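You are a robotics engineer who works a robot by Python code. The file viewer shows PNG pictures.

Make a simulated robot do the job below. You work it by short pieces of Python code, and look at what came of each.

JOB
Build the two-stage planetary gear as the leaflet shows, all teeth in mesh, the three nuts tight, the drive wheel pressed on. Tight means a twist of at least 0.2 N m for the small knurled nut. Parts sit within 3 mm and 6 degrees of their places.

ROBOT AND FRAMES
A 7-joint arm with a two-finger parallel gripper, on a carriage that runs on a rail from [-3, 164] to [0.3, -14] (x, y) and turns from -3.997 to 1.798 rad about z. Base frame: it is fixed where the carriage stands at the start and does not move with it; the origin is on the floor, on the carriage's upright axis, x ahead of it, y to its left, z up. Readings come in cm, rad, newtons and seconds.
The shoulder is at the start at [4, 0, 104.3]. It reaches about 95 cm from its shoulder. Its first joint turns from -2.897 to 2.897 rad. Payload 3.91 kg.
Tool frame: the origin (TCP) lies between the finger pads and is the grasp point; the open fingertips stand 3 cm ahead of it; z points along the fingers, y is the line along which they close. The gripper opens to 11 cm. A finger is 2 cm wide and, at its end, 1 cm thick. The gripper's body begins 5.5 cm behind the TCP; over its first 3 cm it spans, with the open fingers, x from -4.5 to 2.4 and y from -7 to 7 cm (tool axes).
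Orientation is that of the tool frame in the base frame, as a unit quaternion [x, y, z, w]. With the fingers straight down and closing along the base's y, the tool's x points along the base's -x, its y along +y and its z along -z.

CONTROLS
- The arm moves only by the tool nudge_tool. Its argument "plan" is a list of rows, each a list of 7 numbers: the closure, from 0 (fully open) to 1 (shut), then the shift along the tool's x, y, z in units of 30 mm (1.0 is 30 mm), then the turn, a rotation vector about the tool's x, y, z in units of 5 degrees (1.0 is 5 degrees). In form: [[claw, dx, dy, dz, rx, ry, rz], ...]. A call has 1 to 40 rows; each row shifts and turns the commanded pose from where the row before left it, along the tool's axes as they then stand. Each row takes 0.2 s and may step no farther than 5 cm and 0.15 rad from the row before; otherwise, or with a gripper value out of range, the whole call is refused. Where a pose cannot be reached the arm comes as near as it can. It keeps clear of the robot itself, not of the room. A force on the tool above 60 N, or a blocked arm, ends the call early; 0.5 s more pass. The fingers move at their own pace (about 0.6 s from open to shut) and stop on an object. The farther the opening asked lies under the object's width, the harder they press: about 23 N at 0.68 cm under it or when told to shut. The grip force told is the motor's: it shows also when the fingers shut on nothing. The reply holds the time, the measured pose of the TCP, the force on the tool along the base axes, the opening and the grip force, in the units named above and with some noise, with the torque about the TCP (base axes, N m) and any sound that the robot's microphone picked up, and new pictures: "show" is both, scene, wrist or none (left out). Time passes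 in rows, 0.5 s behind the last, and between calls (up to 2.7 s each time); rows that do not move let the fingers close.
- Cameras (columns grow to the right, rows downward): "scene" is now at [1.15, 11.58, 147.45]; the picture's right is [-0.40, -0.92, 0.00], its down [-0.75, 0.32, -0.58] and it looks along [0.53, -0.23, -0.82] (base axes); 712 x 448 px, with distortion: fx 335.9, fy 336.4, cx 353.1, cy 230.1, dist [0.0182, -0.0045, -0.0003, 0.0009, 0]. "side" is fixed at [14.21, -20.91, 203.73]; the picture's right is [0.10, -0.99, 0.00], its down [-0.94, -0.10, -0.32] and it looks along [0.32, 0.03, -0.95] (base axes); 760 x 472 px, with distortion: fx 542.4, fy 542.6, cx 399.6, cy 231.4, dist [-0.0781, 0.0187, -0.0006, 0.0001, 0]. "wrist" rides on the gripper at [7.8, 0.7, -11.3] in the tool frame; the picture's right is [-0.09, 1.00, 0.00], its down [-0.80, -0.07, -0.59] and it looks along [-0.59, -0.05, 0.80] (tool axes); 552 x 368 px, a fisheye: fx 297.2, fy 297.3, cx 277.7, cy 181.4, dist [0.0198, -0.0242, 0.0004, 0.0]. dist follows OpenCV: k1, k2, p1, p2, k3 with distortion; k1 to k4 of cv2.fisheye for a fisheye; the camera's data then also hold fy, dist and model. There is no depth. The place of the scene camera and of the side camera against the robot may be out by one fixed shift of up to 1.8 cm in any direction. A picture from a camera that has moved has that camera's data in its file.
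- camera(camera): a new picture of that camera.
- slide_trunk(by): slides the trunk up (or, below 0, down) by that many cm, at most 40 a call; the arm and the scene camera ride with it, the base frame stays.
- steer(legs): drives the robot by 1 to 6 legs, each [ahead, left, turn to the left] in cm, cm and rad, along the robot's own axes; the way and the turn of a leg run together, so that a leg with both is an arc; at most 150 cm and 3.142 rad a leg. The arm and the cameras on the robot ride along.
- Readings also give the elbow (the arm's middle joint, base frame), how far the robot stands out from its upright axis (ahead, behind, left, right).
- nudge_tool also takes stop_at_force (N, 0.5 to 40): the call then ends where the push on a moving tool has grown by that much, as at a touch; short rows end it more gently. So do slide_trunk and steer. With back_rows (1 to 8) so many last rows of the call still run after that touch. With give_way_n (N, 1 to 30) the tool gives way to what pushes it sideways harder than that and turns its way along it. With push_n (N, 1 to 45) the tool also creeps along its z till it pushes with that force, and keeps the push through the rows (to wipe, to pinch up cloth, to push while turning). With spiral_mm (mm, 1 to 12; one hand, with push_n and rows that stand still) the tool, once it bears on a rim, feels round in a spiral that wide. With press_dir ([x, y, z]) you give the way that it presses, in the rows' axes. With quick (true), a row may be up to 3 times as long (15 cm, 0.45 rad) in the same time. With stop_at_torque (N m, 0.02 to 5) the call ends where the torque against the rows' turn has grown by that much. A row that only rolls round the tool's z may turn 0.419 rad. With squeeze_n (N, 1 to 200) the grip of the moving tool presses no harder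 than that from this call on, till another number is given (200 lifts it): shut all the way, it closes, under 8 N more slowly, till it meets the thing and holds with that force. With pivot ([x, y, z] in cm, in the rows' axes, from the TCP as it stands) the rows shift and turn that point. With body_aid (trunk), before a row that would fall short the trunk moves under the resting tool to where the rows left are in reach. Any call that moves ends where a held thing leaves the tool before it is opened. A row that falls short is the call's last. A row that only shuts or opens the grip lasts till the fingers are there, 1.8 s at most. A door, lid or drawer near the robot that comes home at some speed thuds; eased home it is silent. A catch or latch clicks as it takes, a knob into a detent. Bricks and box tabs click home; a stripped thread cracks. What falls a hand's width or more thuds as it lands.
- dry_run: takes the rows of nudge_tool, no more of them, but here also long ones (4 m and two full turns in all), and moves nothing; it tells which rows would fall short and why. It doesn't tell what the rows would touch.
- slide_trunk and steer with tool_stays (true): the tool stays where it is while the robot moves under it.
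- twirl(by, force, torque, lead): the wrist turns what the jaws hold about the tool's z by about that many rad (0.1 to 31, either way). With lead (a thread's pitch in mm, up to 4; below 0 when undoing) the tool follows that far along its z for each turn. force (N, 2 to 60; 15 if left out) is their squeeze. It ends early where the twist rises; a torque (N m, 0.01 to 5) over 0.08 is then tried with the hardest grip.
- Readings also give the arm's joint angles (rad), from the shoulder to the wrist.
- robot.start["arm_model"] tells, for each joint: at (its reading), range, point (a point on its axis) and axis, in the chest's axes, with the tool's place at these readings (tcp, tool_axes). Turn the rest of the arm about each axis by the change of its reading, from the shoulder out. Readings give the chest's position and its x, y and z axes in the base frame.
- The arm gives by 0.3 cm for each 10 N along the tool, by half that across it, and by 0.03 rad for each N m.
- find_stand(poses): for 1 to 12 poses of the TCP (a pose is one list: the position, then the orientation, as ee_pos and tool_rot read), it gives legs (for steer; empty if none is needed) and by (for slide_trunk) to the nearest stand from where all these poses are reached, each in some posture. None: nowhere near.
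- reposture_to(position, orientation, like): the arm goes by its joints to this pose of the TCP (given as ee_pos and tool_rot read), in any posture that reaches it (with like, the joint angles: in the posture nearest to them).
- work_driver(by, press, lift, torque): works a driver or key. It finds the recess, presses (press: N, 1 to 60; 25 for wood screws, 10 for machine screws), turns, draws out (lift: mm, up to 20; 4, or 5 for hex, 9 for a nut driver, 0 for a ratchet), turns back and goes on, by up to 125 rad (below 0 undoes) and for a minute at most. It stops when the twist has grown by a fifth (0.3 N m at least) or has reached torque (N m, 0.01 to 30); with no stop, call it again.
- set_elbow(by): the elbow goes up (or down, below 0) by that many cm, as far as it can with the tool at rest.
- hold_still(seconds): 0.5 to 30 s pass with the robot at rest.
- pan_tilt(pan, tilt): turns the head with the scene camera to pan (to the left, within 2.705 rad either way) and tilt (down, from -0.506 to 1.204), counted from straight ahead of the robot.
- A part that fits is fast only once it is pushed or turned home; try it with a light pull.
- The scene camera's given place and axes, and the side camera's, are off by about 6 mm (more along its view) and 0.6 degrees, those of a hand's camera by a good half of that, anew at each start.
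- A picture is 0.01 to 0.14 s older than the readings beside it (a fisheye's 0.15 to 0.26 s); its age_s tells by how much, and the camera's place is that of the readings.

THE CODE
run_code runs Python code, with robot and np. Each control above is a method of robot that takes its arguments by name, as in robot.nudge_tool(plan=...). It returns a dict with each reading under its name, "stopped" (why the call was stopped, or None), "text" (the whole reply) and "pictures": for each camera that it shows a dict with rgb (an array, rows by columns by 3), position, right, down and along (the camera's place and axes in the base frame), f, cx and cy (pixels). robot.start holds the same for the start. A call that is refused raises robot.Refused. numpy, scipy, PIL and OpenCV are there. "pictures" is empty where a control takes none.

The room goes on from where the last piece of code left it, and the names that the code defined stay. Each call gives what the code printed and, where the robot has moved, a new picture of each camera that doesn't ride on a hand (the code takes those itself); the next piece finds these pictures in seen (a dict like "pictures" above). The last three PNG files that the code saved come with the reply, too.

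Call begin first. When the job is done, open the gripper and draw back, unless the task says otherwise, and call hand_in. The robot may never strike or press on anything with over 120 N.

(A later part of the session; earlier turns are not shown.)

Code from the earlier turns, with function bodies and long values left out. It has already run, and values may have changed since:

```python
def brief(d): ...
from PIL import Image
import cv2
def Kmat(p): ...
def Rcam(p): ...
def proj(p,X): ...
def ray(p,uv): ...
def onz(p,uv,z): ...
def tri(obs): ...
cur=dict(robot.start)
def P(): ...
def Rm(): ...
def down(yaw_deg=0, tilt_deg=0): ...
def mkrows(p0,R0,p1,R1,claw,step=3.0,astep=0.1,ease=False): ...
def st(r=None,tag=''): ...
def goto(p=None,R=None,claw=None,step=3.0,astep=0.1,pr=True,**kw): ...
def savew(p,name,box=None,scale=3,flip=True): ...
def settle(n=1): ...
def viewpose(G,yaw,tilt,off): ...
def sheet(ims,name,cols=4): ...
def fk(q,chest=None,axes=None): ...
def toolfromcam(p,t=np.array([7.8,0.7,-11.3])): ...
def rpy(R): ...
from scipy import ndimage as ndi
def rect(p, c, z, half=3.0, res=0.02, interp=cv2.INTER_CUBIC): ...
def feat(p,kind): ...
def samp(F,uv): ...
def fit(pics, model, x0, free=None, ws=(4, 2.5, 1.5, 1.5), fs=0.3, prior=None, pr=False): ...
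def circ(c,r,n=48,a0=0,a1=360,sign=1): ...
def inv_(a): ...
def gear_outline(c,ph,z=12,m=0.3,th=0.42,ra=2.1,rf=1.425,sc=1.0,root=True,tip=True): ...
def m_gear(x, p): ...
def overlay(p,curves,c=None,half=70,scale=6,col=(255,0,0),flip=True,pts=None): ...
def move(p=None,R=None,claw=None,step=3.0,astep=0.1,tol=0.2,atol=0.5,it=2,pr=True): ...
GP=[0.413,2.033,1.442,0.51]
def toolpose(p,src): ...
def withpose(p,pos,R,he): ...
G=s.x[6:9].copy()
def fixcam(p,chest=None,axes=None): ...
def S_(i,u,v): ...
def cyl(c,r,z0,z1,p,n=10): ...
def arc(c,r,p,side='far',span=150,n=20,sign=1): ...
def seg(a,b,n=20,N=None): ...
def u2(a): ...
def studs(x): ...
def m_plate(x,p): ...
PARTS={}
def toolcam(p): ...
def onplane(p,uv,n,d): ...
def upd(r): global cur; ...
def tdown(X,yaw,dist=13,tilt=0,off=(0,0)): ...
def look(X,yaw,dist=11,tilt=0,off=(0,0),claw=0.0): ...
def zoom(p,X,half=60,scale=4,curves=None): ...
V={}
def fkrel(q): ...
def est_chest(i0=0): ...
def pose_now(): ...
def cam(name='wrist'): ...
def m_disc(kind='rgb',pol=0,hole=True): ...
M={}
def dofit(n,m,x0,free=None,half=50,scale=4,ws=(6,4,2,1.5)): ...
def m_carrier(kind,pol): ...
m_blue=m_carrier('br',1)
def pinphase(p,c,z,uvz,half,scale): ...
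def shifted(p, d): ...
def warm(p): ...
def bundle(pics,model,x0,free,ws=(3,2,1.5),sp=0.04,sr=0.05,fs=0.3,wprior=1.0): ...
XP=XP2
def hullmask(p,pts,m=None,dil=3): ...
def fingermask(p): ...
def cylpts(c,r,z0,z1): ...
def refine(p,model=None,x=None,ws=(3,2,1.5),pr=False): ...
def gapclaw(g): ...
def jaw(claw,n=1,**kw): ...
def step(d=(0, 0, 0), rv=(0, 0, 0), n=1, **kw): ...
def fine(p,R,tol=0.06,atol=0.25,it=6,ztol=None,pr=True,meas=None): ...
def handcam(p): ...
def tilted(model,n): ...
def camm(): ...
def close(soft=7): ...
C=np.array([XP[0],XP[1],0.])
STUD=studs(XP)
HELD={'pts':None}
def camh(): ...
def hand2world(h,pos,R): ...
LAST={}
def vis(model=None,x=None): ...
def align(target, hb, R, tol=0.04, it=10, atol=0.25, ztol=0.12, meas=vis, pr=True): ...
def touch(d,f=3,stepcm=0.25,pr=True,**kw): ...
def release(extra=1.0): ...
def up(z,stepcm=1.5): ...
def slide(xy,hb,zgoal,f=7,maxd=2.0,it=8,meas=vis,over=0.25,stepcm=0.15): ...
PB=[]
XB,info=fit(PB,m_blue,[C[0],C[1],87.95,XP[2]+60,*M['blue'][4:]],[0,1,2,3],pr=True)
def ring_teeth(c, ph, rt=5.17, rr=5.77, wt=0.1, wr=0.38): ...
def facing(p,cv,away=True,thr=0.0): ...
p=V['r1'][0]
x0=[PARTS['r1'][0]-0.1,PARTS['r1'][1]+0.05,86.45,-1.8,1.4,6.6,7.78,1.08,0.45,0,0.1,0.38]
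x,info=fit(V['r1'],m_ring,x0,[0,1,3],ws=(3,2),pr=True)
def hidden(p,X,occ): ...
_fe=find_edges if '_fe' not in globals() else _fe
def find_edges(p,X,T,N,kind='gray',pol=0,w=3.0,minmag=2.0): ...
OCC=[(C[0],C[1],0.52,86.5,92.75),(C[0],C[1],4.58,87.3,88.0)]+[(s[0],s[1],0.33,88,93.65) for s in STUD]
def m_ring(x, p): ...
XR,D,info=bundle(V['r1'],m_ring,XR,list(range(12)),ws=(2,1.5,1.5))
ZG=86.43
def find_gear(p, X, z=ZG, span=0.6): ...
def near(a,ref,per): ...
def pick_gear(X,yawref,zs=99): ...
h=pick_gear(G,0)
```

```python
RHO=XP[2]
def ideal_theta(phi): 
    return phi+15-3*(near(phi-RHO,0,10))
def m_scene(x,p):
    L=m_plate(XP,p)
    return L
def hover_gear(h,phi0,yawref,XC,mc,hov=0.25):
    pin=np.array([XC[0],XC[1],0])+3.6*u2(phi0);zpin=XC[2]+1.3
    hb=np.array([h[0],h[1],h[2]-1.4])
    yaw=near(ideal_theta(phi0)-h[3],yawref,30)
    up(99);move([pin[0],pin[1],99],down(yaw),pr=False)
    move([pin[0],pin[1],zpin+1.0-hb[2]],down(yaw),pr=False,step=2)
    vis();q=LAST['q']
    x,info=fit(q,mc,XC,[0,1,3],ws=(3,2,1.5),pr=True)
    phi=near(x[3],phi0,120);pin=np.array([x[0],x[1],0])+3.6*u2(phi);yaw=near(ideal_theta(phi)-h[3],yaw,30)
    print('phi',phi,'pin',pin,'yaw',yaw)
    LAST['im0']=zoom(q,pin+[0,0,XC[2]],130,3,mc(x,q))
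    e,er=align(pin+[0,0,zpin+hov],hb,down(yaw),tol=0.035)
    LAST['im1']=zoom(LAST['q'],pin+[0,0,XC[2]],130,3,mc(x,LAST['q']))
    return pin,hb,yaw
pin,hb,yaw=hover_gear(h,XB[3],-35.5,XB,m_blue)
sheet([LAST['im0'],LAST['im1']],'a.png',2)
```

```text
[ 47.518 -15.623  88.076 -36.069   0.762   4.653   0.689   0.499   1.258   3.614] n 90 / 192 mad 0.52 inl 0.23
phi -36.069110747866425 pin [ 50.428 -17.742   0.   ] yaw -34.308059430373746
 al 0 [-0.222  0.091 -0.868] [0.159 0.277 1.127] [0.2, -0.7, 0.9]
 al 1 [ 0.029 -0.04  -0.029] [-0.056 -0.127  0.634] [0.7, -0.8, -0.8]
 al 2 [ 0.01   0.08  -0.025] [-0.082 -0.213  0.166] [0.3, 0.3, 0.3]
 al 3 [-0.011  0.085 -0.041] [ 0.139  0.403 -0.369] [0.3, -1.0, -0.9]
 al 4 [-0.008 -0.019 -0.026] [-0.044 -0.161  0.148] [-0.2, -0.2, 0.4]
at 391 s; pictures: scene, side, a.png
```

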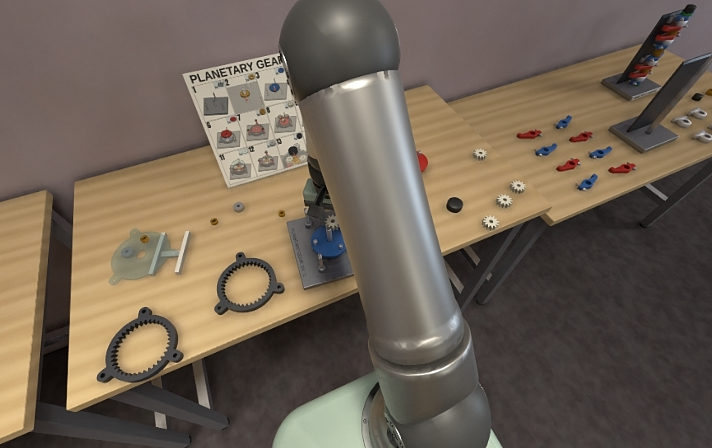

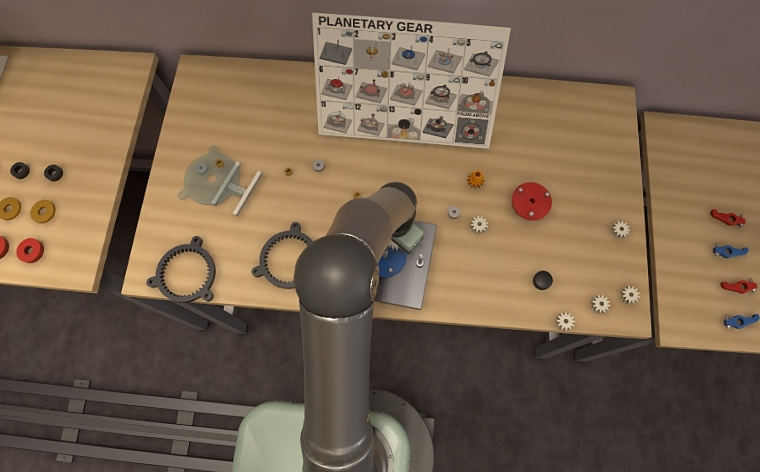

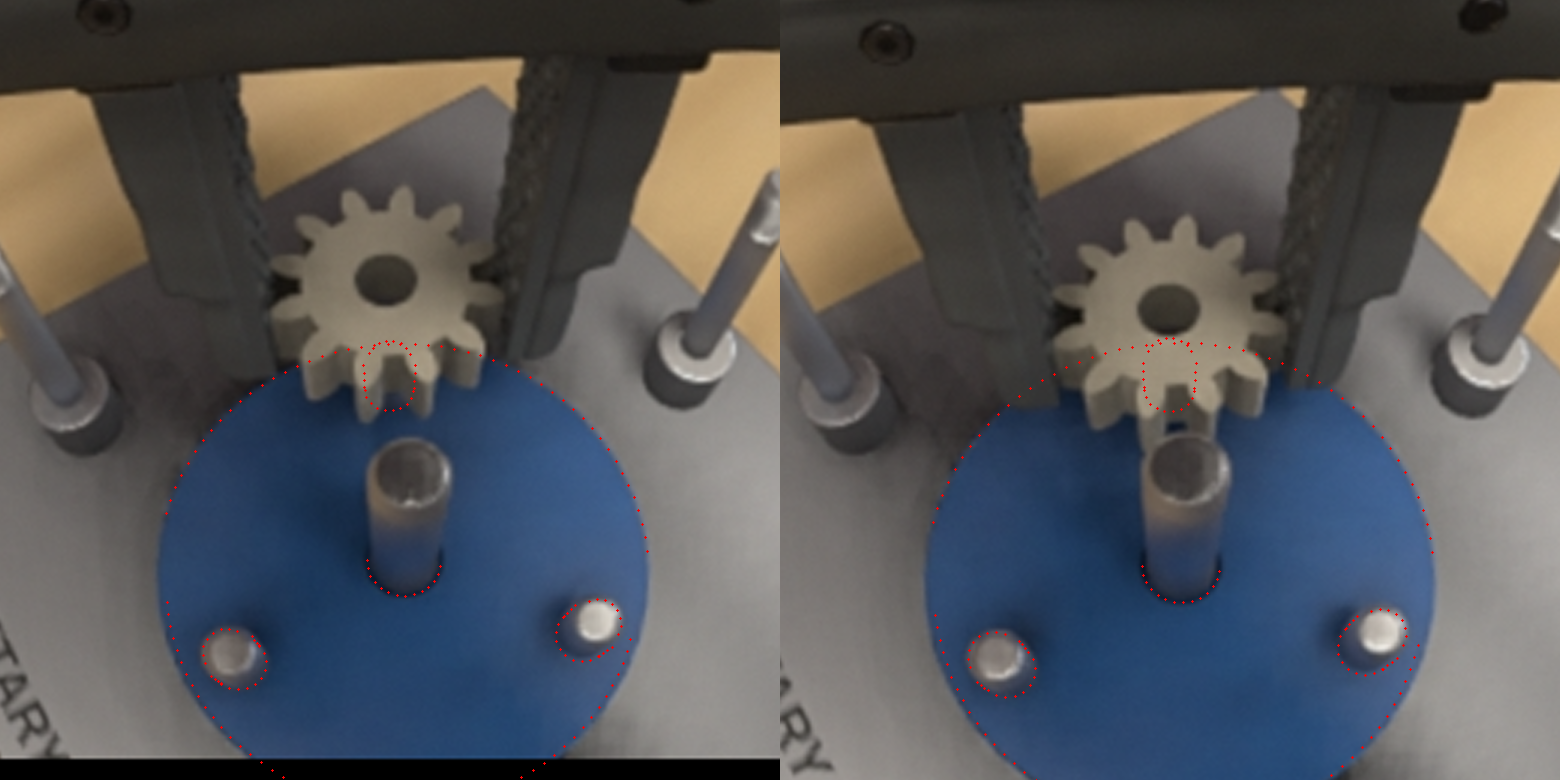

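```python
phi=-35.5;pin=C+3.6*u2(phi);yaw=near(ideal_theta(phi)-h[3],-35.5,30);print(pin,yaw)
e,er=align(pin+[0,0,89.55],hb,down(yaw),tol=0.03)
r=touch([0,0,-0.6],3,0.08);settle(3);print(cur['mean force'])
pos,Ra=vis();print(hand2world(hb,pos,Ra)-pin)
x,info=fit(LAST['q'],m_blue,XB,[3],ws=(3,2,1.5),pr=True)
sheet([zoom(LAST['q'],pin+[0,0,88],130,4,m_blue(XB,LAST['q']))],'a.png',1)
```

```text
[ 50.467 -17.738   0.   ] -35.44628092610661
 al 0 [ 0.03  -0.014 -0.104] [-0.047 -0.161 -0.987] [-0.2, -0.2, 0.4]
 al 1 [ 0.014 -0.006  0.008] [-0.063 -0.156 -0.511] [0.8, 0.3, 0.6]
 al 2 [-0.01   0.004 -0.002] [0.199 0.385 0.06 ] [0.1, 0.7, -0.3]
 al 3 [-0.017 -0.098  0.018] [-0.047 -0.135  0.02 ] [0.2, 0.7, -0.3]
 al 4 [ 0.013 -0.005  0.024] [-0.041 -0.077  0.028] [0.8, 0.1, 0.2]
touch [ 50.31 -17.8   92.08] F [-0.7, 0.6, 0.4] M [0.0, 0.01, -0.03] gap 3.86 |  | []
[0.03, 0.47, -0.12]
[-0.005 -0.092 89.028]
[ 47.54  -15.651  88.076 -36.461   0.762   4.653   0.689   0.499   1.258   3.614] n 82 / 192 mad 0.49 inl 0.21
at 396 s; pictures: scene, side, a.png
```

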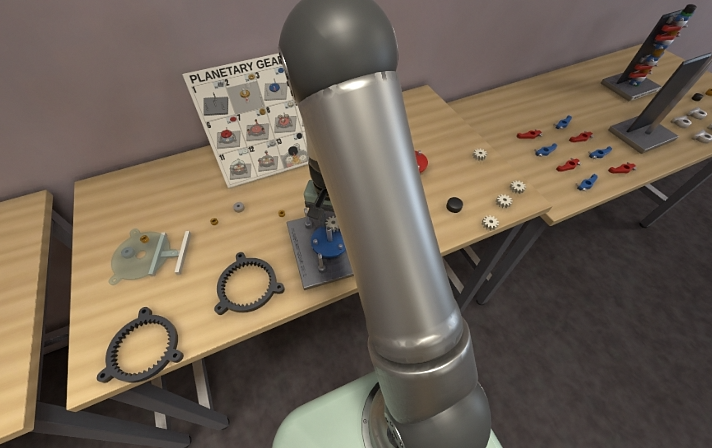

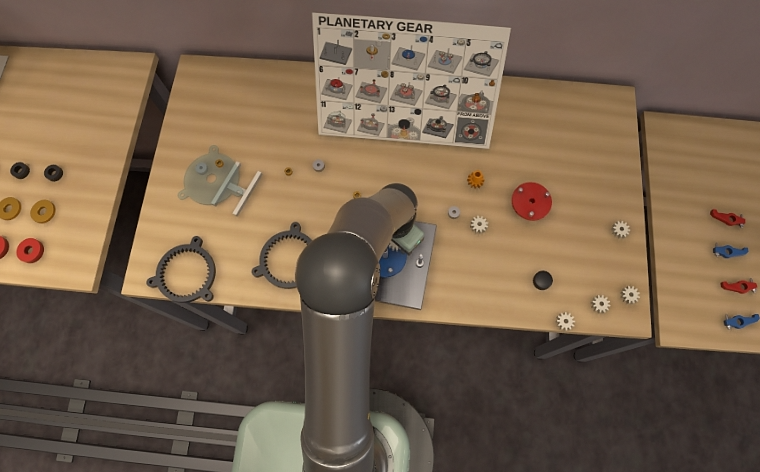

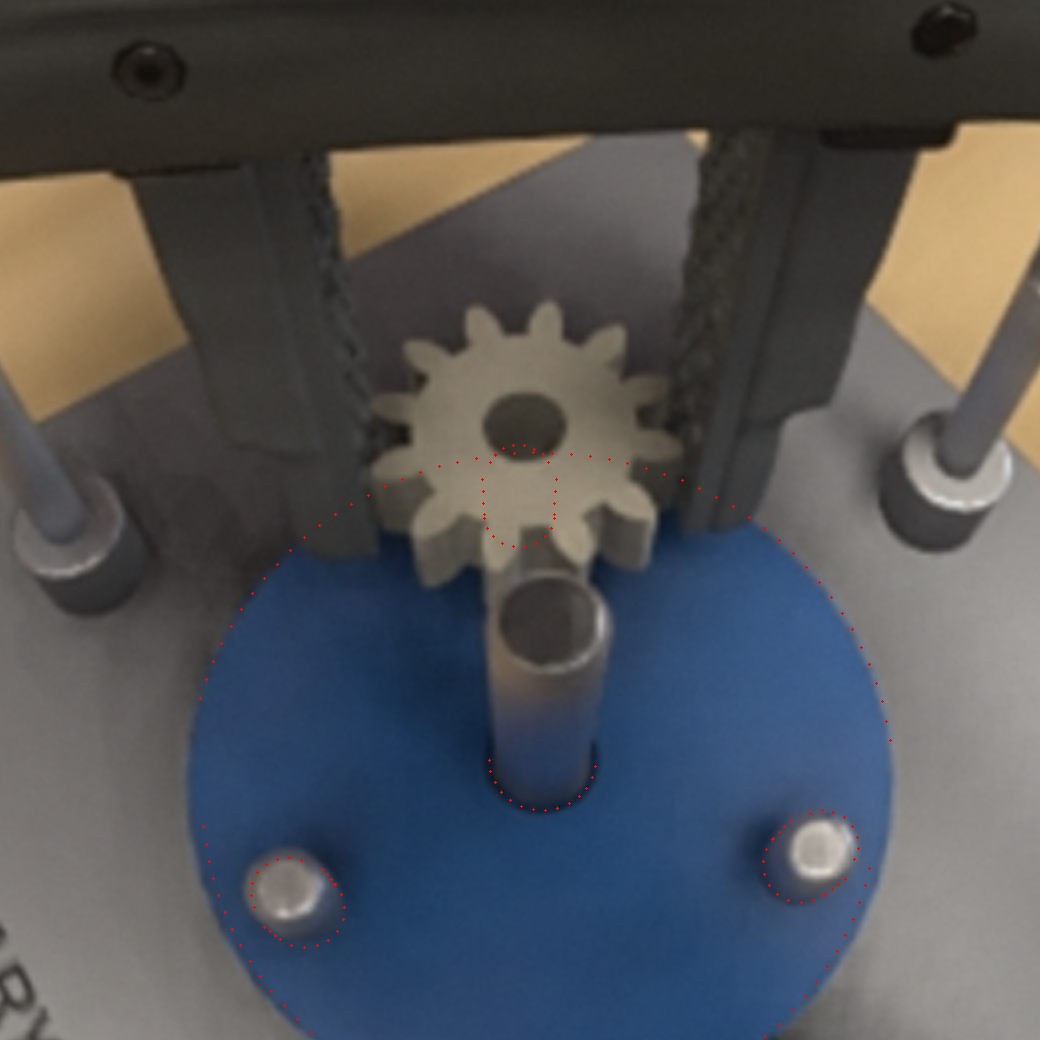

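```python
def wp(hb): 
    pos,Ra=vis();return hand2world(hb,pos,Ra)
ok=slide(pin,hb,88.15,f=4,over=0.0);print(ok)
e,er=align(pin+[0,0,88.2],hb,down(yaw),tol=0.03,ztol=0.1,it=6)
release(1.0);up(97.5)
def survey(yaws=(24.5,-35.5),z=97.5,off=1.5):
    out=[]
    for yaw in yaws:
        move(C+off*u2(yaw)*(-1)+[0,0,z],down(yaw),claw=0,pr=False);p=camh();out.append(refine(p))
    return out
def planets(qs,phis,z,pr=True):
    out=[]
    for phi in phis:
        pin=C+3.6*u2(phi);xs=[]
        for q in qs:
            x,info=fit(q,m_gear,[pin[0],pin[1],z,ideal_theta(phi)]+GP,[0,1,3],ws=(4,3,2,1.5));xs.append(x)
            if pr>1: print('  ',x[:4],'%.2f'%info['inl'])
        x,info=fit(qs,m_gear,np.mean(xs,0),[0,1,2,3],ws=(2,1.5))
        d=x[:2]-C[:2];ph=near(np.degrees(np.arctan2(d[1],d[0])),phi,360)
        mis=near(x[3]-ideal_theta(ph),0,30)
        if pr: print('planet phi %.2f R %.3f z %.2f theta %.2f mismatch %.2f inl %.2f'%(ph,np.linalg.norm(d),x[2],x[3],mis,info['inl']))
        out.append((x,ph,mis))
    return out
qs=survey();PLN=planets(qs,[-35.5],89.47,2)
x,info=fit(qs,m_blue,XB,[0,1,3],ws=(3,2,1.5),pr=True)
sheet([zoom(q,C+[0,0,89],110,3.5,m_gear(PLN[0][0],q)+m_blue(x,q)) for q in qs],'a.png',2)
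```

```text
sl 0 err [ 0.005  0.093 -0.877] F [0.03, 0.47, -0.12]
touch [ 50.45 -17.65  91.06] F [-1.1, 0.7, 0.5] M [0.01, 0.0, 0.0] gap 3.86 |  | []
 sl 1 err [-0.111  0.003  0.109] F [-0.62, 0.31, -0.53]
True
 al 0 [-0.11   0.003  0.158] [-0.096 -0.19   0.019] [-0.6, 0.4, -0.1]
 al 1 [-0.079  0.041 -0.003] [-0.042 -0.105  0.023] [-0.5, 1.1, -0.4]
 al 2 [-0.001  0.002  0.108] [-0.043 -0.144  0.023] [0.9, -0.5, -0.9]
 al 3 [0.001 0.004 0.107] [-0.042 -0.146  0.024] [0.5, -0.3, 0.6]
 al 4 [ 0.024 -0.084 -0.023] [-0.049 -0.102  0.038] [0.1, 0.0, 0.7]
 al 5 [ 0.021 -0.086 -0.02 ] [-0.049 -0.106  0.035] [0.9, -0.1, -0.3]
 al 6 [ 0.087  0.048 -0.005] [-0.023 -0.118  0.046] [-0.3, 0.2, 0.1]
released t 404.6 p [50.28, -17.7, 91.27] rpy [ -0.03   0.11 -35.53] F [0.5, -0.9, 0.1] M [-0.02, 0.02, 0.01] gap 4.88 gf 0.0 stop None
   [ 50.391 -17.774  89.47  -20.439] 0.93
   [ 50.383 -17.768  89.47  -20.518] 0.82
planet phi -36.66 R 3.557 z 89.47 theta -20.47 mismatch -2.28 inl 0.88
[ 47.51  -15.647  88.076 -36.169   0.762   4.653   0.689   0.499   1.258   3.614] n 303 / 384 mad 0.27 inl 0.58
at 413 s; pictures: scene, side, a.png
```

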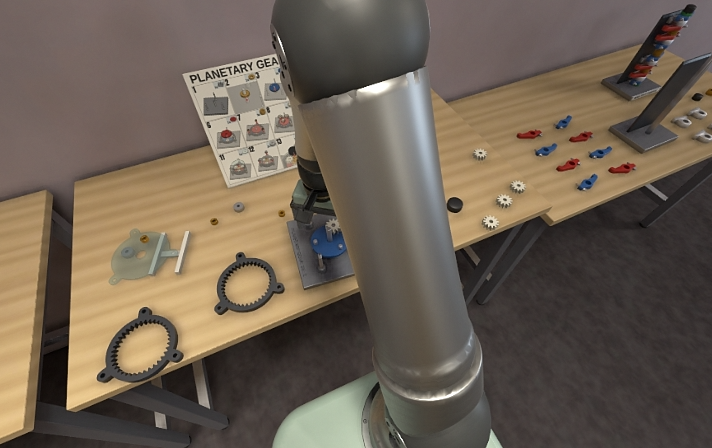

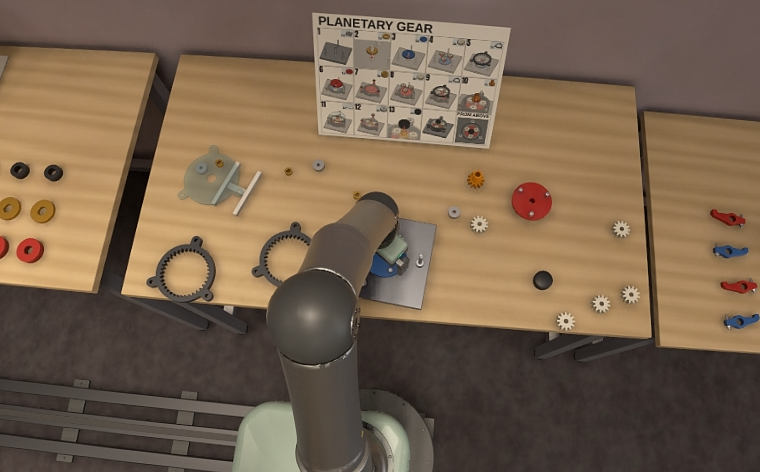

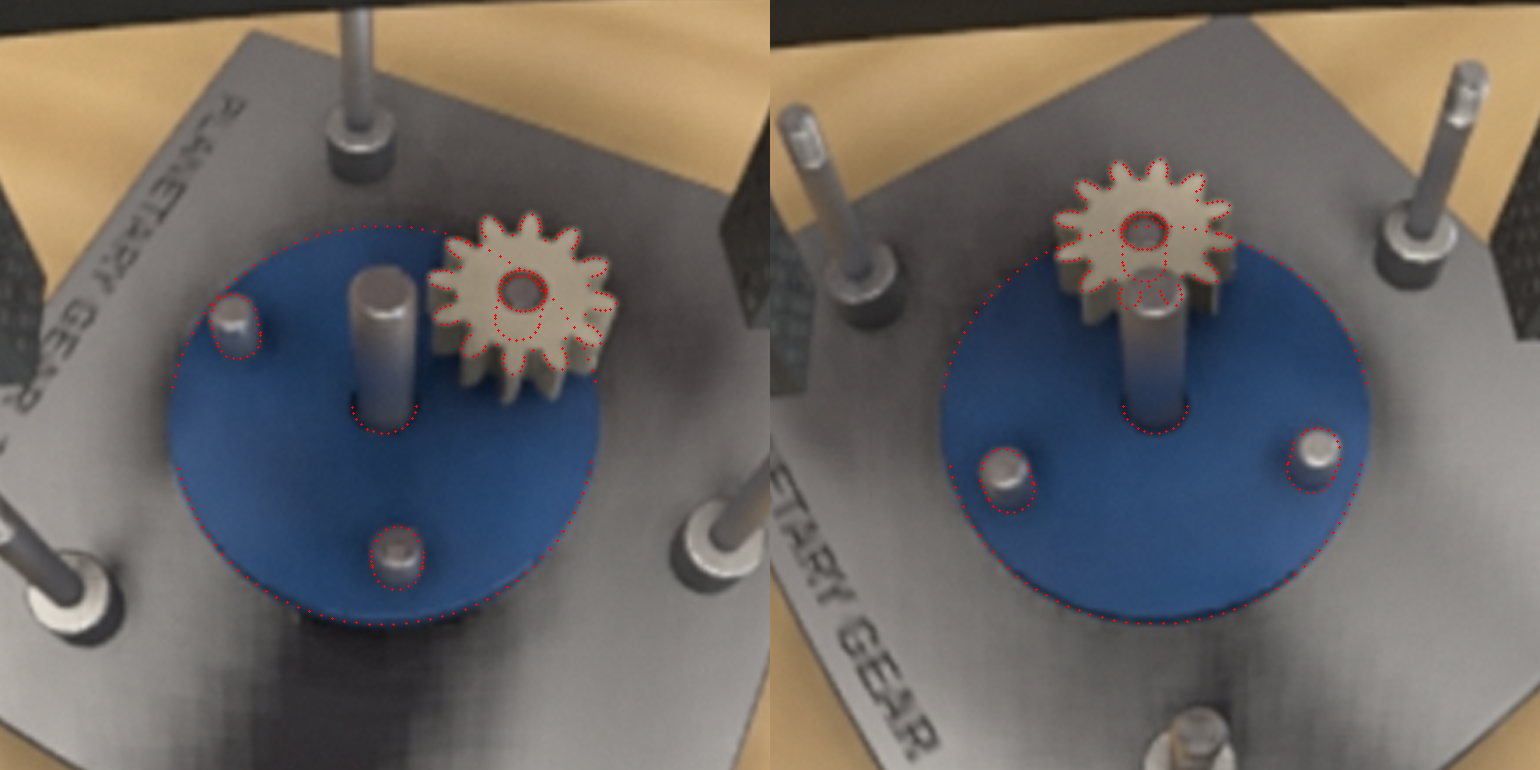

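```python
XB[3]=-36.2;XB[0],XB[1]=47.52,-15.648
OCC.append((PLN[0][0][0],PLN[0][0][1],1.7,88.1,89.35))
def hover_gear(h,pin,theta,yawref,zpin,hov=0.2):
    hb=np.array([h[0],h[1],h[2]-1.4])
    yaw=near(theta-h[3],yawref,30)
    up(99);move([pin[0],pin[1],99],down(yaw),pr=False)
    move([pin[0],pin[1],zpin+0.8-hb[2]],down(yaw),pr=False,step=2)
    e,er=align(pin+[0,0,zpin+hov],hb,down(yaw),tol=0.035)
    return hb,yaw
h=pick_gear(PARTS['g2'],0)
phi=XB[3]+120;pin=np.array([XB[0],XB[1],0])+3.6*u2(phi)
hb,yaw=hover_gear(h,pin,phi+15+0.6,84.5,89.37)
sheet([cv2.resize(LAST['hand'],(780,780)),zoom(LAST['q'],pin+[0,0,88],130,3,m_blue(XB,LAST['q']))],'a.png',2)
```

```text
gear [ 57.809 -36.301  86.43   14.09 ] inl 0.95 n 151
gear [ 57.734 -36.354  86.43   13.99 ] inl 0.93 n 152
fine 1 err [ 0.048 -0.005 -0.041] [-0.212 -0.091 -0.039] F [0.0, 0.2, 0.7]
touch [ 57.66 -36.34  88.24] F [0.3, -0.6, 0.8] M [0.02, -0.02, 0.0] gap 5.38 |  | []
closed t 425.7 p [57.75, -36.32, 88.31] rpy [ 0.23  0.   -1.03] F [0.4, -0.2, 0.6] M [0.0, 0.05, -0.01] gap 3.85 gf 22.3 stop None
[ 0.047  0.019 -1.885 14.907  0.413  2.033  1.442  0.51 ] n 118 / 152 mad 0.28 inl 0.56
[ 0.021  0.021 -1.84  14.951  0.413  2.033  1.442  0.51 ] n 117 / 152 mad 0.27 inl 0.54
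[ 0.015  0.023 -1.831 15.125  0.413  2.033  1.442  0.51   0.768 -0.052] n 116 / 152 mad 0.27 inl 0.55
 al 0 [-0.027  0.131 -0.693] [ 0.131 -0.142 -0.194] [-0.1, -0.4, -0.6]
 al 1 [-0.085 -0.071  0.018] [-0.336  0.013  0.281] [-0.6, -0.9, -0.8]
 al 2 [0.034 0.023 0.032] [ 0.179  0.22  -0.102] [0.5, -0.4, -0.5]
 al 3 [ 0.005 -0.094 -0.066] [ 0.124  0.268 -0.051] [-0.5, -0.7, 0.0]
 al 4 [ 0.013 -0.101 -0.069] [-0.055 -0.252 -0.083] [-0.1, 0.0, -0.6]
 al 5 [ 0.047 -0.003 -0.056] [-0.071 -0.26  -0.071] [0.5, -0.7, -0.3]
 al 6 [0.029 0.016 0.049] [0.153 0.221 0.427] [0.5, -0.4, -1.3]
 al 7 [ 0.039 -0.01  -0.05 ] [ 0.152  0.244 -0.122] [-0.6, 1.2, 0.2]
 al 8 [-0.043  0.028 -0.059] [-0.08  -0.232 -0.072] [-0.2, -0.2, -0.2]
 al 9 [-0.048  0.034 -0.046] [-0.081 -0.233 -0.071] [0.4, -0.2, -0.4]
 al 10 [ 0.044 -0.012  0.064] [ 0.111  0.282 -0.075] [-0.1, 0.2, 0.0]
at 442 s; pictures: scene, side, a.png
```

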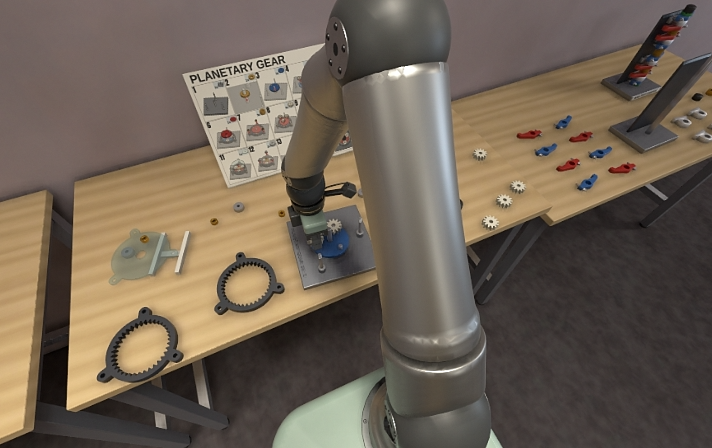

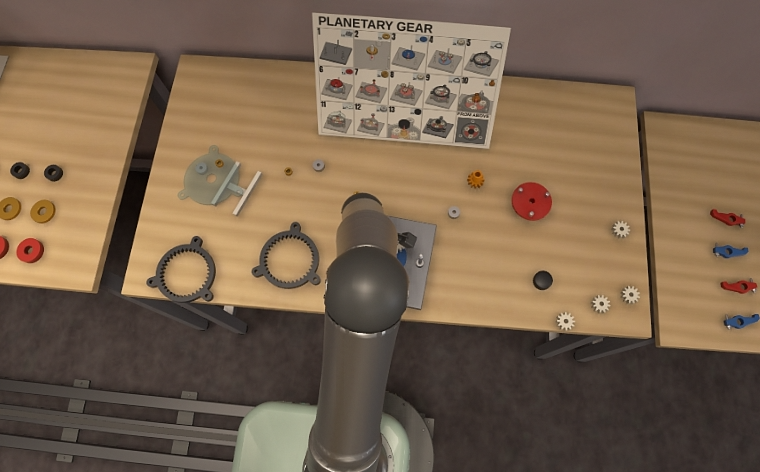

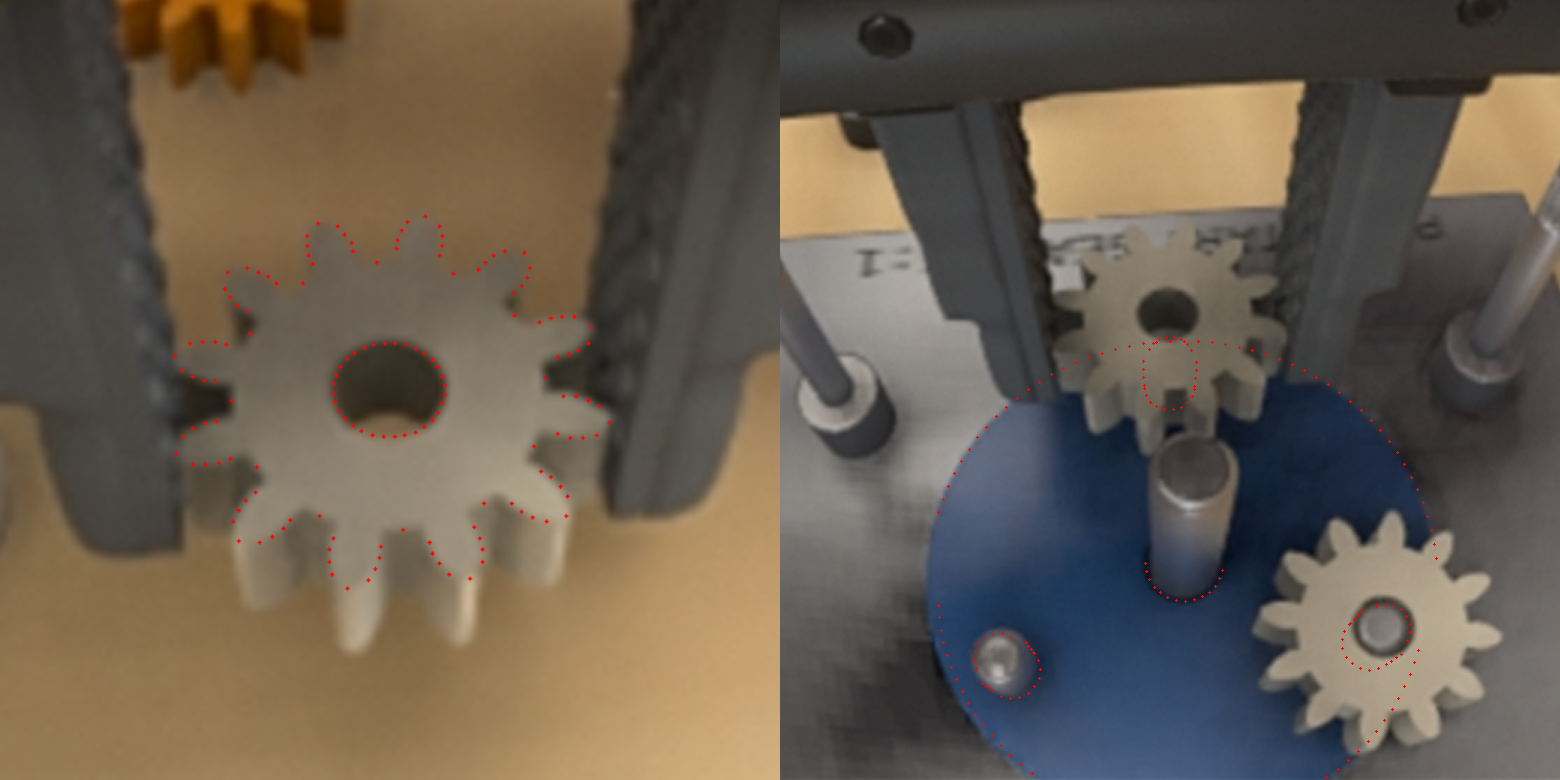

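```python
def align(target,hb,R,tol=0.04,it=10,atol=0.36,ztol=0.13,meas=vis,pr=True,yawtol=None):
    for i in range(it+1):
        pos,Ra=meas();e=np.array(target)-hand2world(hb,pos,Ra);er=np.degrees((R*Ra.inv()).as_rotvec())
        at=np.array([atol,atol,yawtol or atol])
        if pr: print(' al',i,e,er,cur['ft_force'])
        if (np.linalg.norm(e[:2])<tol and abs(e[2])<ztol and (np.abs(er)<at).all()) or i==it: break
        if np.linalg.norm(e)>1.5: print('too far');break
        g=1.0 if np.linalg.norm(e)>0.25 else 0.5
        rv=np.where(np.abs(er)>at*0.9,er*np.where(np.abs(er)>0.8,0.9,0.6),0)
        arm=(Ra*down(0).inv()).apply(hb)
        r=step(e*g-np.cross(np.radians(rv),arm),rv)
        if r['stopped']: st(r);break
        settle()
    return e,er
def engage(pin,hb,zpin,zbot,f=3):
    r=touch([0,0,-0.55],f,0.08);settle(3);w=wp(hb);print('engaged?',w-pin-[0,0,zpin],cur['mean force'])
    if w[2]>zpin-0.2: return False
    return slide(pin,hb,zbot+0.12,f=4,over=0.0)
ok=engage(pin,hb,89.37,88.07);print(ok)
if ok:
    pl=planets([LAST['q']],[-36],89.47)
    print('held theta',rpy(LAST['q']['tR'])[2]+h[3]-120)
sheet([zoom(LAST['q'],pin+[0,0,88],130,3,m_blue(XB,LAST['q']))],'a.png',1)
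```

```text
touch [ 47.94 -12.12  92.18] F [-0.2, 0.4, -0.2] M [0.01, 0.01, -0.02] gap 3.85 |  | []
engaged? [ 0.056 -0.043 -0.44 ] [0.41, 1.26, -0.39]
 sl 0 err [-0.056  0.04  -0.739] F [0.41, 1.26, -0.39]
touch [ 47.9  -12.05  91.43] F [0.2, 0.0, 0.8] M [0.0, 0.03, 0.0] gap 3.85 |  | []
 sl 1 err [-0.02  -0.082  0.046] F [0.02, -0.16, -0.2]
True
planet phi -37.01 R 3.547 z 89.44 theta -21.03 mismatch -3.54 inl 0.92
held theta -20.477698537247093
at 447 s; pictures: scene, side, a.png
```

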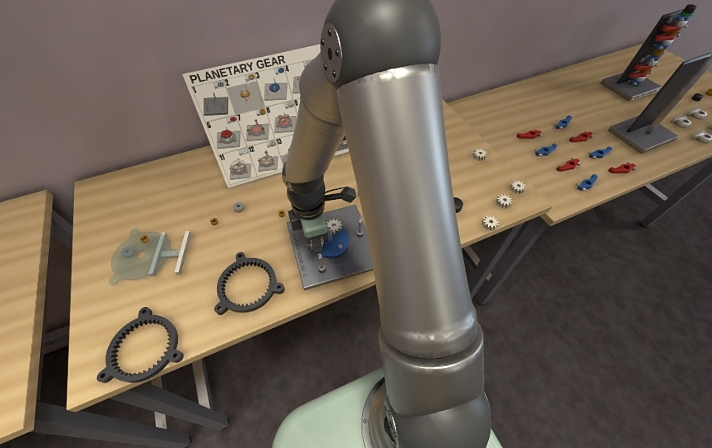

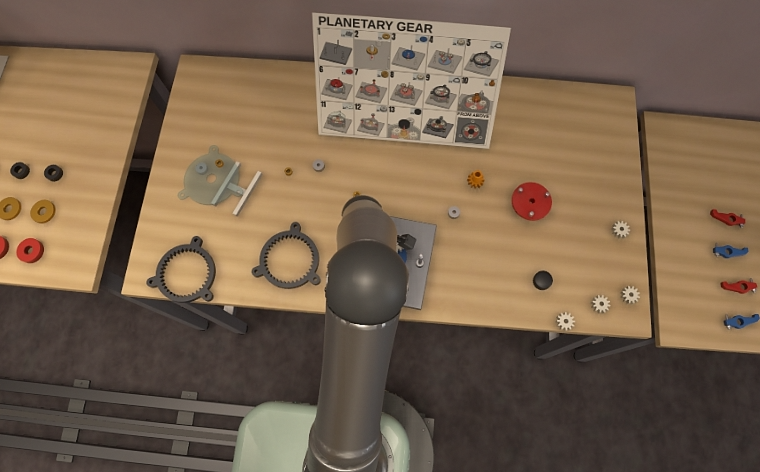

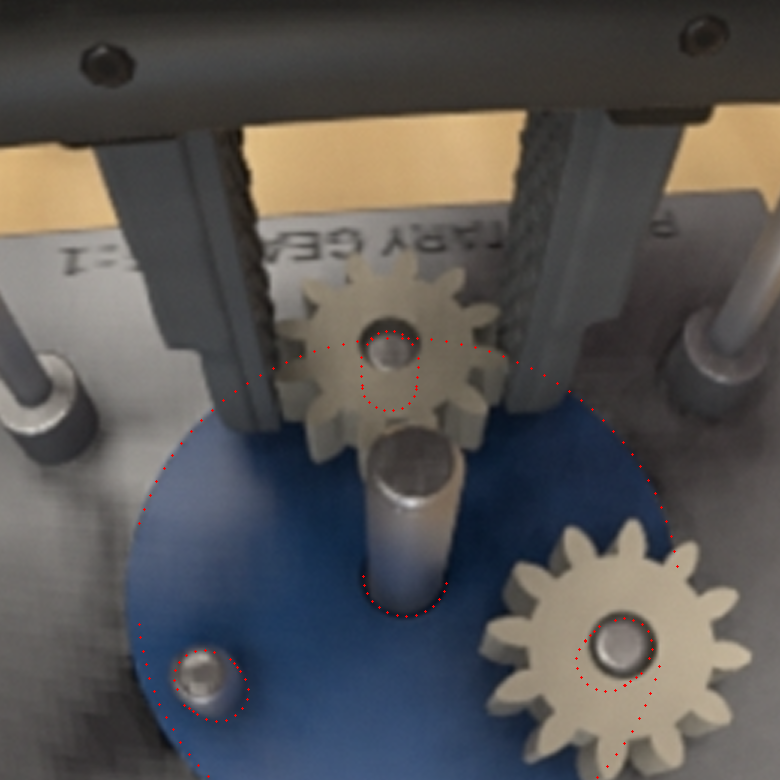

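```python
step(rv=(0,0,-0.5));settle();w=wp(hb);print(w-pin,'held theta',rpy(LAST['q']['tR'])[2]+h[3]-120)
release(1.0);up(97.5)
qs=survey((84.5,24.5));PLN=planets(qs,[-36.5,83.5],89.47,2)
x,info=fit(qs,m_blue,XB,[0,1,3],ws=(3,2,1.5),pr=True);XB=x
OCC.append((PLN[1][0][0],PLN[1][0][1],1.7,88.1,89.35))
im=zoom(qs[1],C+[0,0,89],110,3.5,m_gear(PLN[0][0],qs[1])+m_gear(PLN[1][0],qs[1])+m_blue(x,qs[1]))
h=pick_gear(PARTS['g4'],-30)
sheet([im,cv2.resize(LAST['hand'],(770,770))],'a.png',2)
```

```text
[ 0.021  0.081 88.143] held theta -21.047875154673875
released t 448.7 p [47.83, -12.07, 91.41] rpy [-0.32 -0.02 84.16] F [0.1, -0.2, -0.4] M [0.05, -0.01, 0.0] gap 4.88 gf 0.0 stop None
   [ 50.369 -17.802  89.47  -21.109] 0.93
   [ 50.37  -17.813  89.47  -21.117] 0.91
planet phi -37.46 R 3.558 z 89.49 theta -21.10 mismatch -4.50 inl 0.92
   [ 47.926 -12.049  89.47   99.103] 0.79
   [ 47.924 -12.046  89.47   98.907] 0.98
planet phi 83.81 R 3.627 z 89.46 theta 98.99 mismatch -1.88 inl 0.88
[ 47.499 -15.651  88.076 -36.487   0.762   4.653   0.689   0.499   1.258   3.614] n 234 / 384 mad 0.31 inl 0.39
gear [ 37.106 -56.542  86.43    2.617] inl 0.95 n 152
gear [ 37.118 -56.513  86.43    2.626] inl 0.95 n 152
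fine 1 err [-0.043  0.015 -0.036] [-0.081  0.12  -0.003] F [0.6, -0.5, 0.5]
touch [ 37.07 -56.45  88.2 ] F [-0.1, 0.2, 0.2] M [0.0, -0.02, -0.01] gap 5.39 |  | []
closed t 473.7 p [37.01, -56.47, 88.19] rpy [ -0.3    0.13 -42.31] F [-0.3, 0.0, 0.0] M [0.01, 0.0, -0.01] gap 3.85 gf 21.6 stop None
[ 0.075  0.024 -1.774 14.81   0.413  2.033  1.442  0.51 ] n 122 / 152 mad 0.23 inl 0.74
[ 0.103  0.022 -1.819 14.811  0.413  2.033  1.442  0.51 ] n 122 / 152 mad 0.24 inl 0.73
[ 0.1    0.021 -1.814 14.911  0.413  2.033  1.442  0.51   0.63  -0.035] n 122 / 152 mad 0.23 inl 0.72
at 475 s; pictures: scene, side, a.png
```

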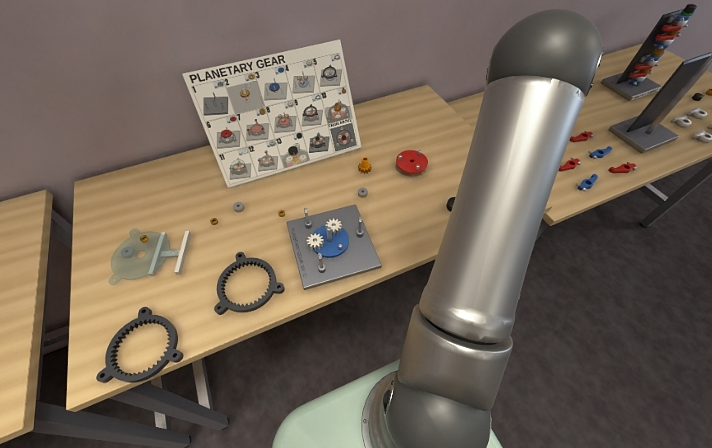

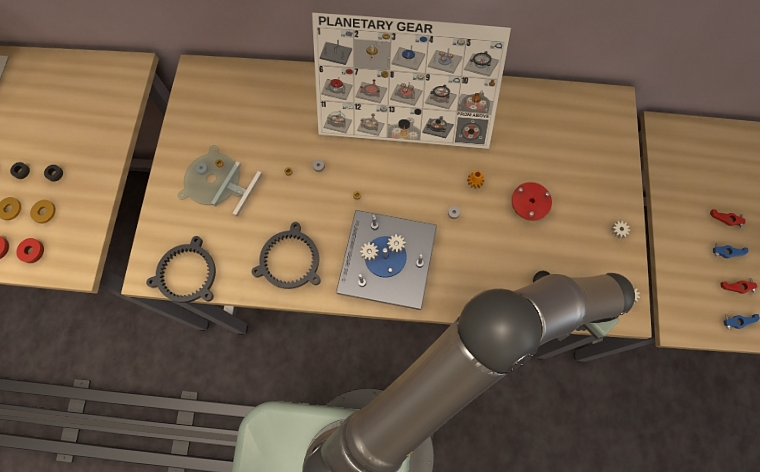

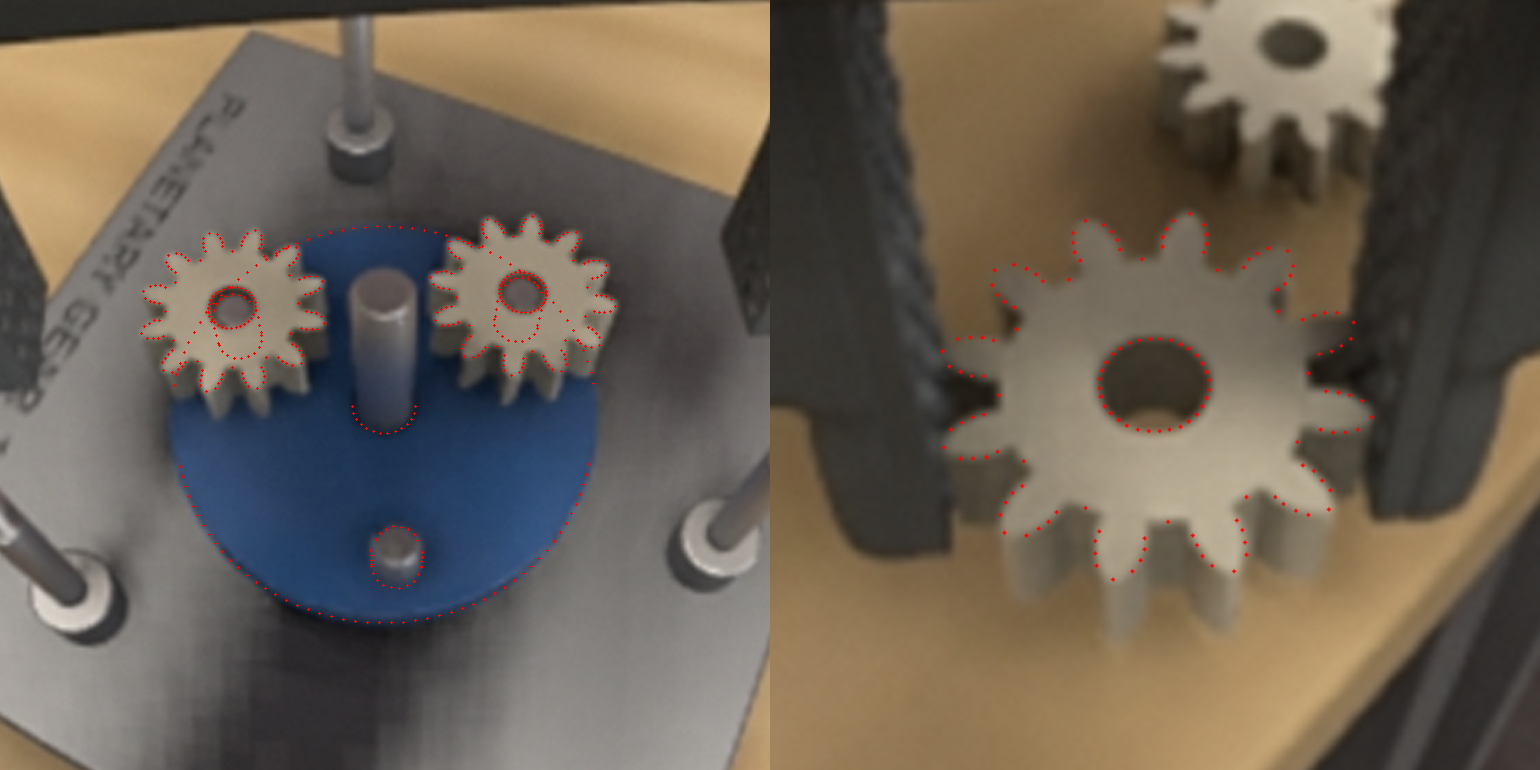

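```python
phi=-36.6+240;pin=np.array([XB[0],XB[1],0])+3.6*u2(phi)
hb,yaw=hover_gear(h,pin,-20.3+240,24.5,89.37)
ok=engage(pin,hb,89.37,88.07);print(ok)
def state3(hb,h,phis,phih,z):
    w=wp(hb);q=LAST['q'];pl=planets([q],phis,z)
    d=w[:2]-C[:2];ph=near(np.degrees(np.arctan2(d[1],d[0])),phih,360);th=rpy(q['tR'])[2]+h[3]
    mis=near(th-ideal_theta(ph),0,30)
    print('held phi %.2f R %.3f z %.2f theta %.2f mismatch %.2f'%(ph,np.linalg.norm(d),w[2],th,mis),cur.get('mean force'))
    return pl,ph,np.linalg.norm(d),mis,w
if ok: s3=state3(hb,h,[-36.5,83.8],204,89.47)
sheet([zoom(LAST['q'],pin+[0,0,88],130,3)],'a.png',1)
```

```text
al 0 [-0.008  0.001 -0.7  ] [-0.11   0.213  0.078] [0.1, -0.3, -0.2]
 al 1 [ 0.022  0.006 -0.07 ] [-0.103  0.128  0.017] [-0.8, 0.4, -0.5]
touch [ 44.13 -17.08  92.33] F [0.6, -0.5, -0.2] M [-0.01, 0.0, -0.02] gap 3.85 |  | []
engaged? [ 0.032  0.034 -0.315] [-0.15, 0.16, -0.36]
 sl 0 err [-0.031 -0.033 -0.868] F [-0.15, 0.16, -0.36]
touch [ 44.03 -17.12  91.52] F [-0.2, 0.4, -0.8] M [-0.01, -0.01, 0.01] gap 3.85 |  | []
 sl 1 err [ 0.003  0.016 -0.064] F [-0.03, -0.04, 0.13]
True
planet phi -40.73 R 3.495 z 89.63 theta -22.88 mismatch -12.82 inl 0.04
planet phi 84.36 R 3.608 z 89.45 theta 99.68 mismatch -0.08 inl 0.12
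held phi 203.44 R 3.643 z 88.25 theta 39.67 mismatch -1.92 [-0.03, -0.04, 0.13]
at 490 s; pictures: scene, side, a.png
```

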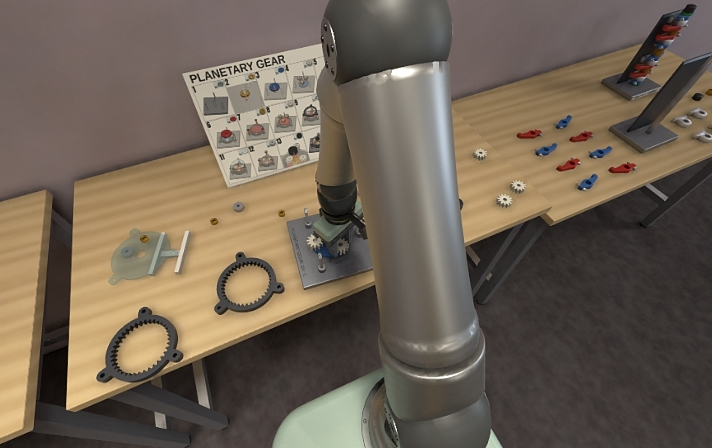

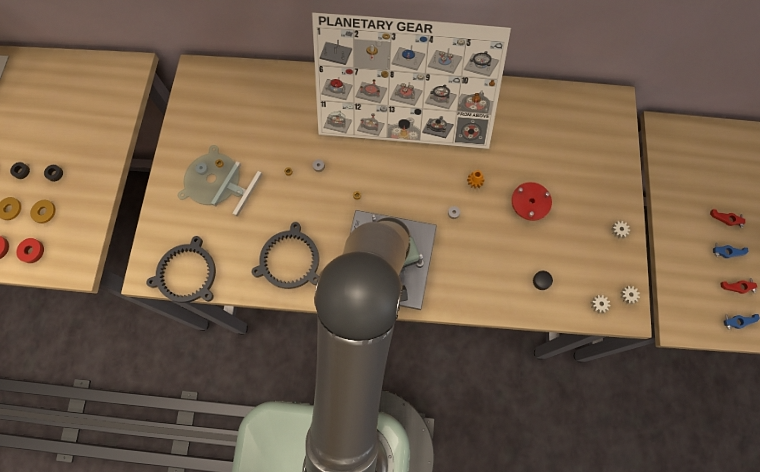

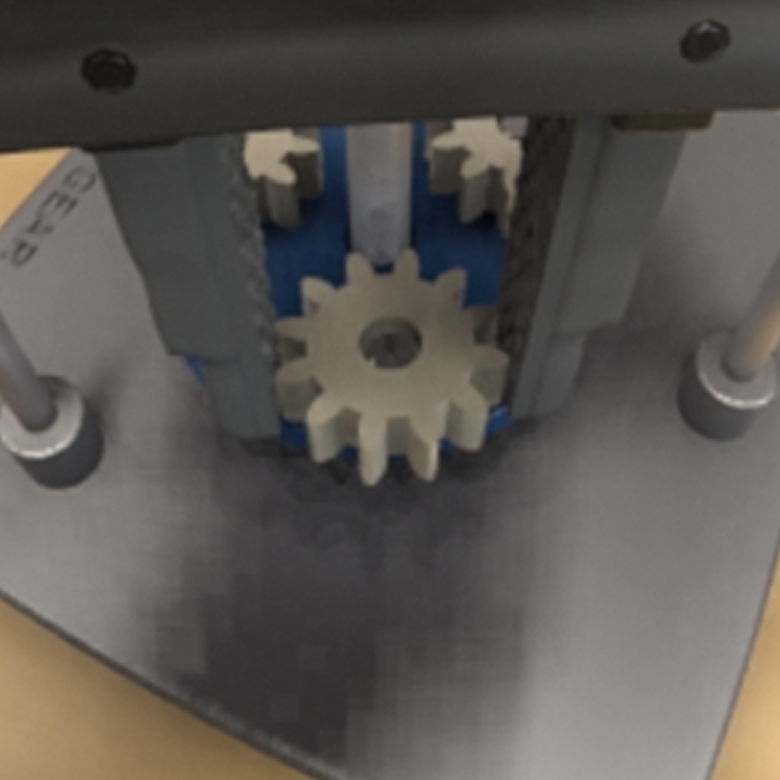

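```python
tg=C+3.57*u2(204.7)
e,er=align(tg+[0,0,88.2],hb,down(39.3-h[3]),tol=0.03,it=10,yawtol=0.3)
release(1.0);up(97.5)
qs=survey((24.5,-35.5,84.5));PLN=planets(qs,[-36,84,204.5],89.47,2)
sheet([zoom(q,C+[0,0,89],110,3,sum([m_gear(pl[0],q) for pl in PLN],[])) for q in qs],'a.png',3)
```

```text
al 0 [ 0.099 -0.043 -0.053] [-0.087  0.186 -0.375] [-0.4, 0.3, -0.2]
 al 1 [-0.002 -0.    -0.038] [-0.12   0.187  0.13 ] [0.2, 0.1, -0.6]
released t 491.0 p [44.24, -17.18, 91.35] rpy [ 0.06 -0.25 24.24] F [0.2, 0.1, 0.1] M [-0.04, -0.02, -0.01] gap 4.84 gf 0.0 stop None
   [ 50.409 -17.796  89.47  -20.314] 0.89
   [ 50.408 -17.798  89.47  -20.15 ] 0.85
   [ 50.401 -17.787  89.47  -20.215] 0.93
planet phi -36.86 R 3.577 z 89.49 theta -20.22 mismatch -2.42 inl 0.89
   [ 47.878 -12.051  89.47   99.524] 0.94
   [ 47.884 -12.056  89.47   99.695] 0.94
   [ 47.876 -12.063  89.47   99.673] 0.81
planet phi 84.53 R 3.609 z 89.47 theta 99.64 mismatch 0.23 inl 0.89
   [ 44.27  -17.136  89.47  219.192] 0.89
   [ 44.277 -17.148  89.47  219.149] 0.89
   [ 44.26  -17.142  89.47  219.199] 0.89
planet phi 204.55 R 3.595 z 89.48 theta 219.16 mismatch -0.23 inl 0.89
at 505 s; pictures: scene, side, a.png
```

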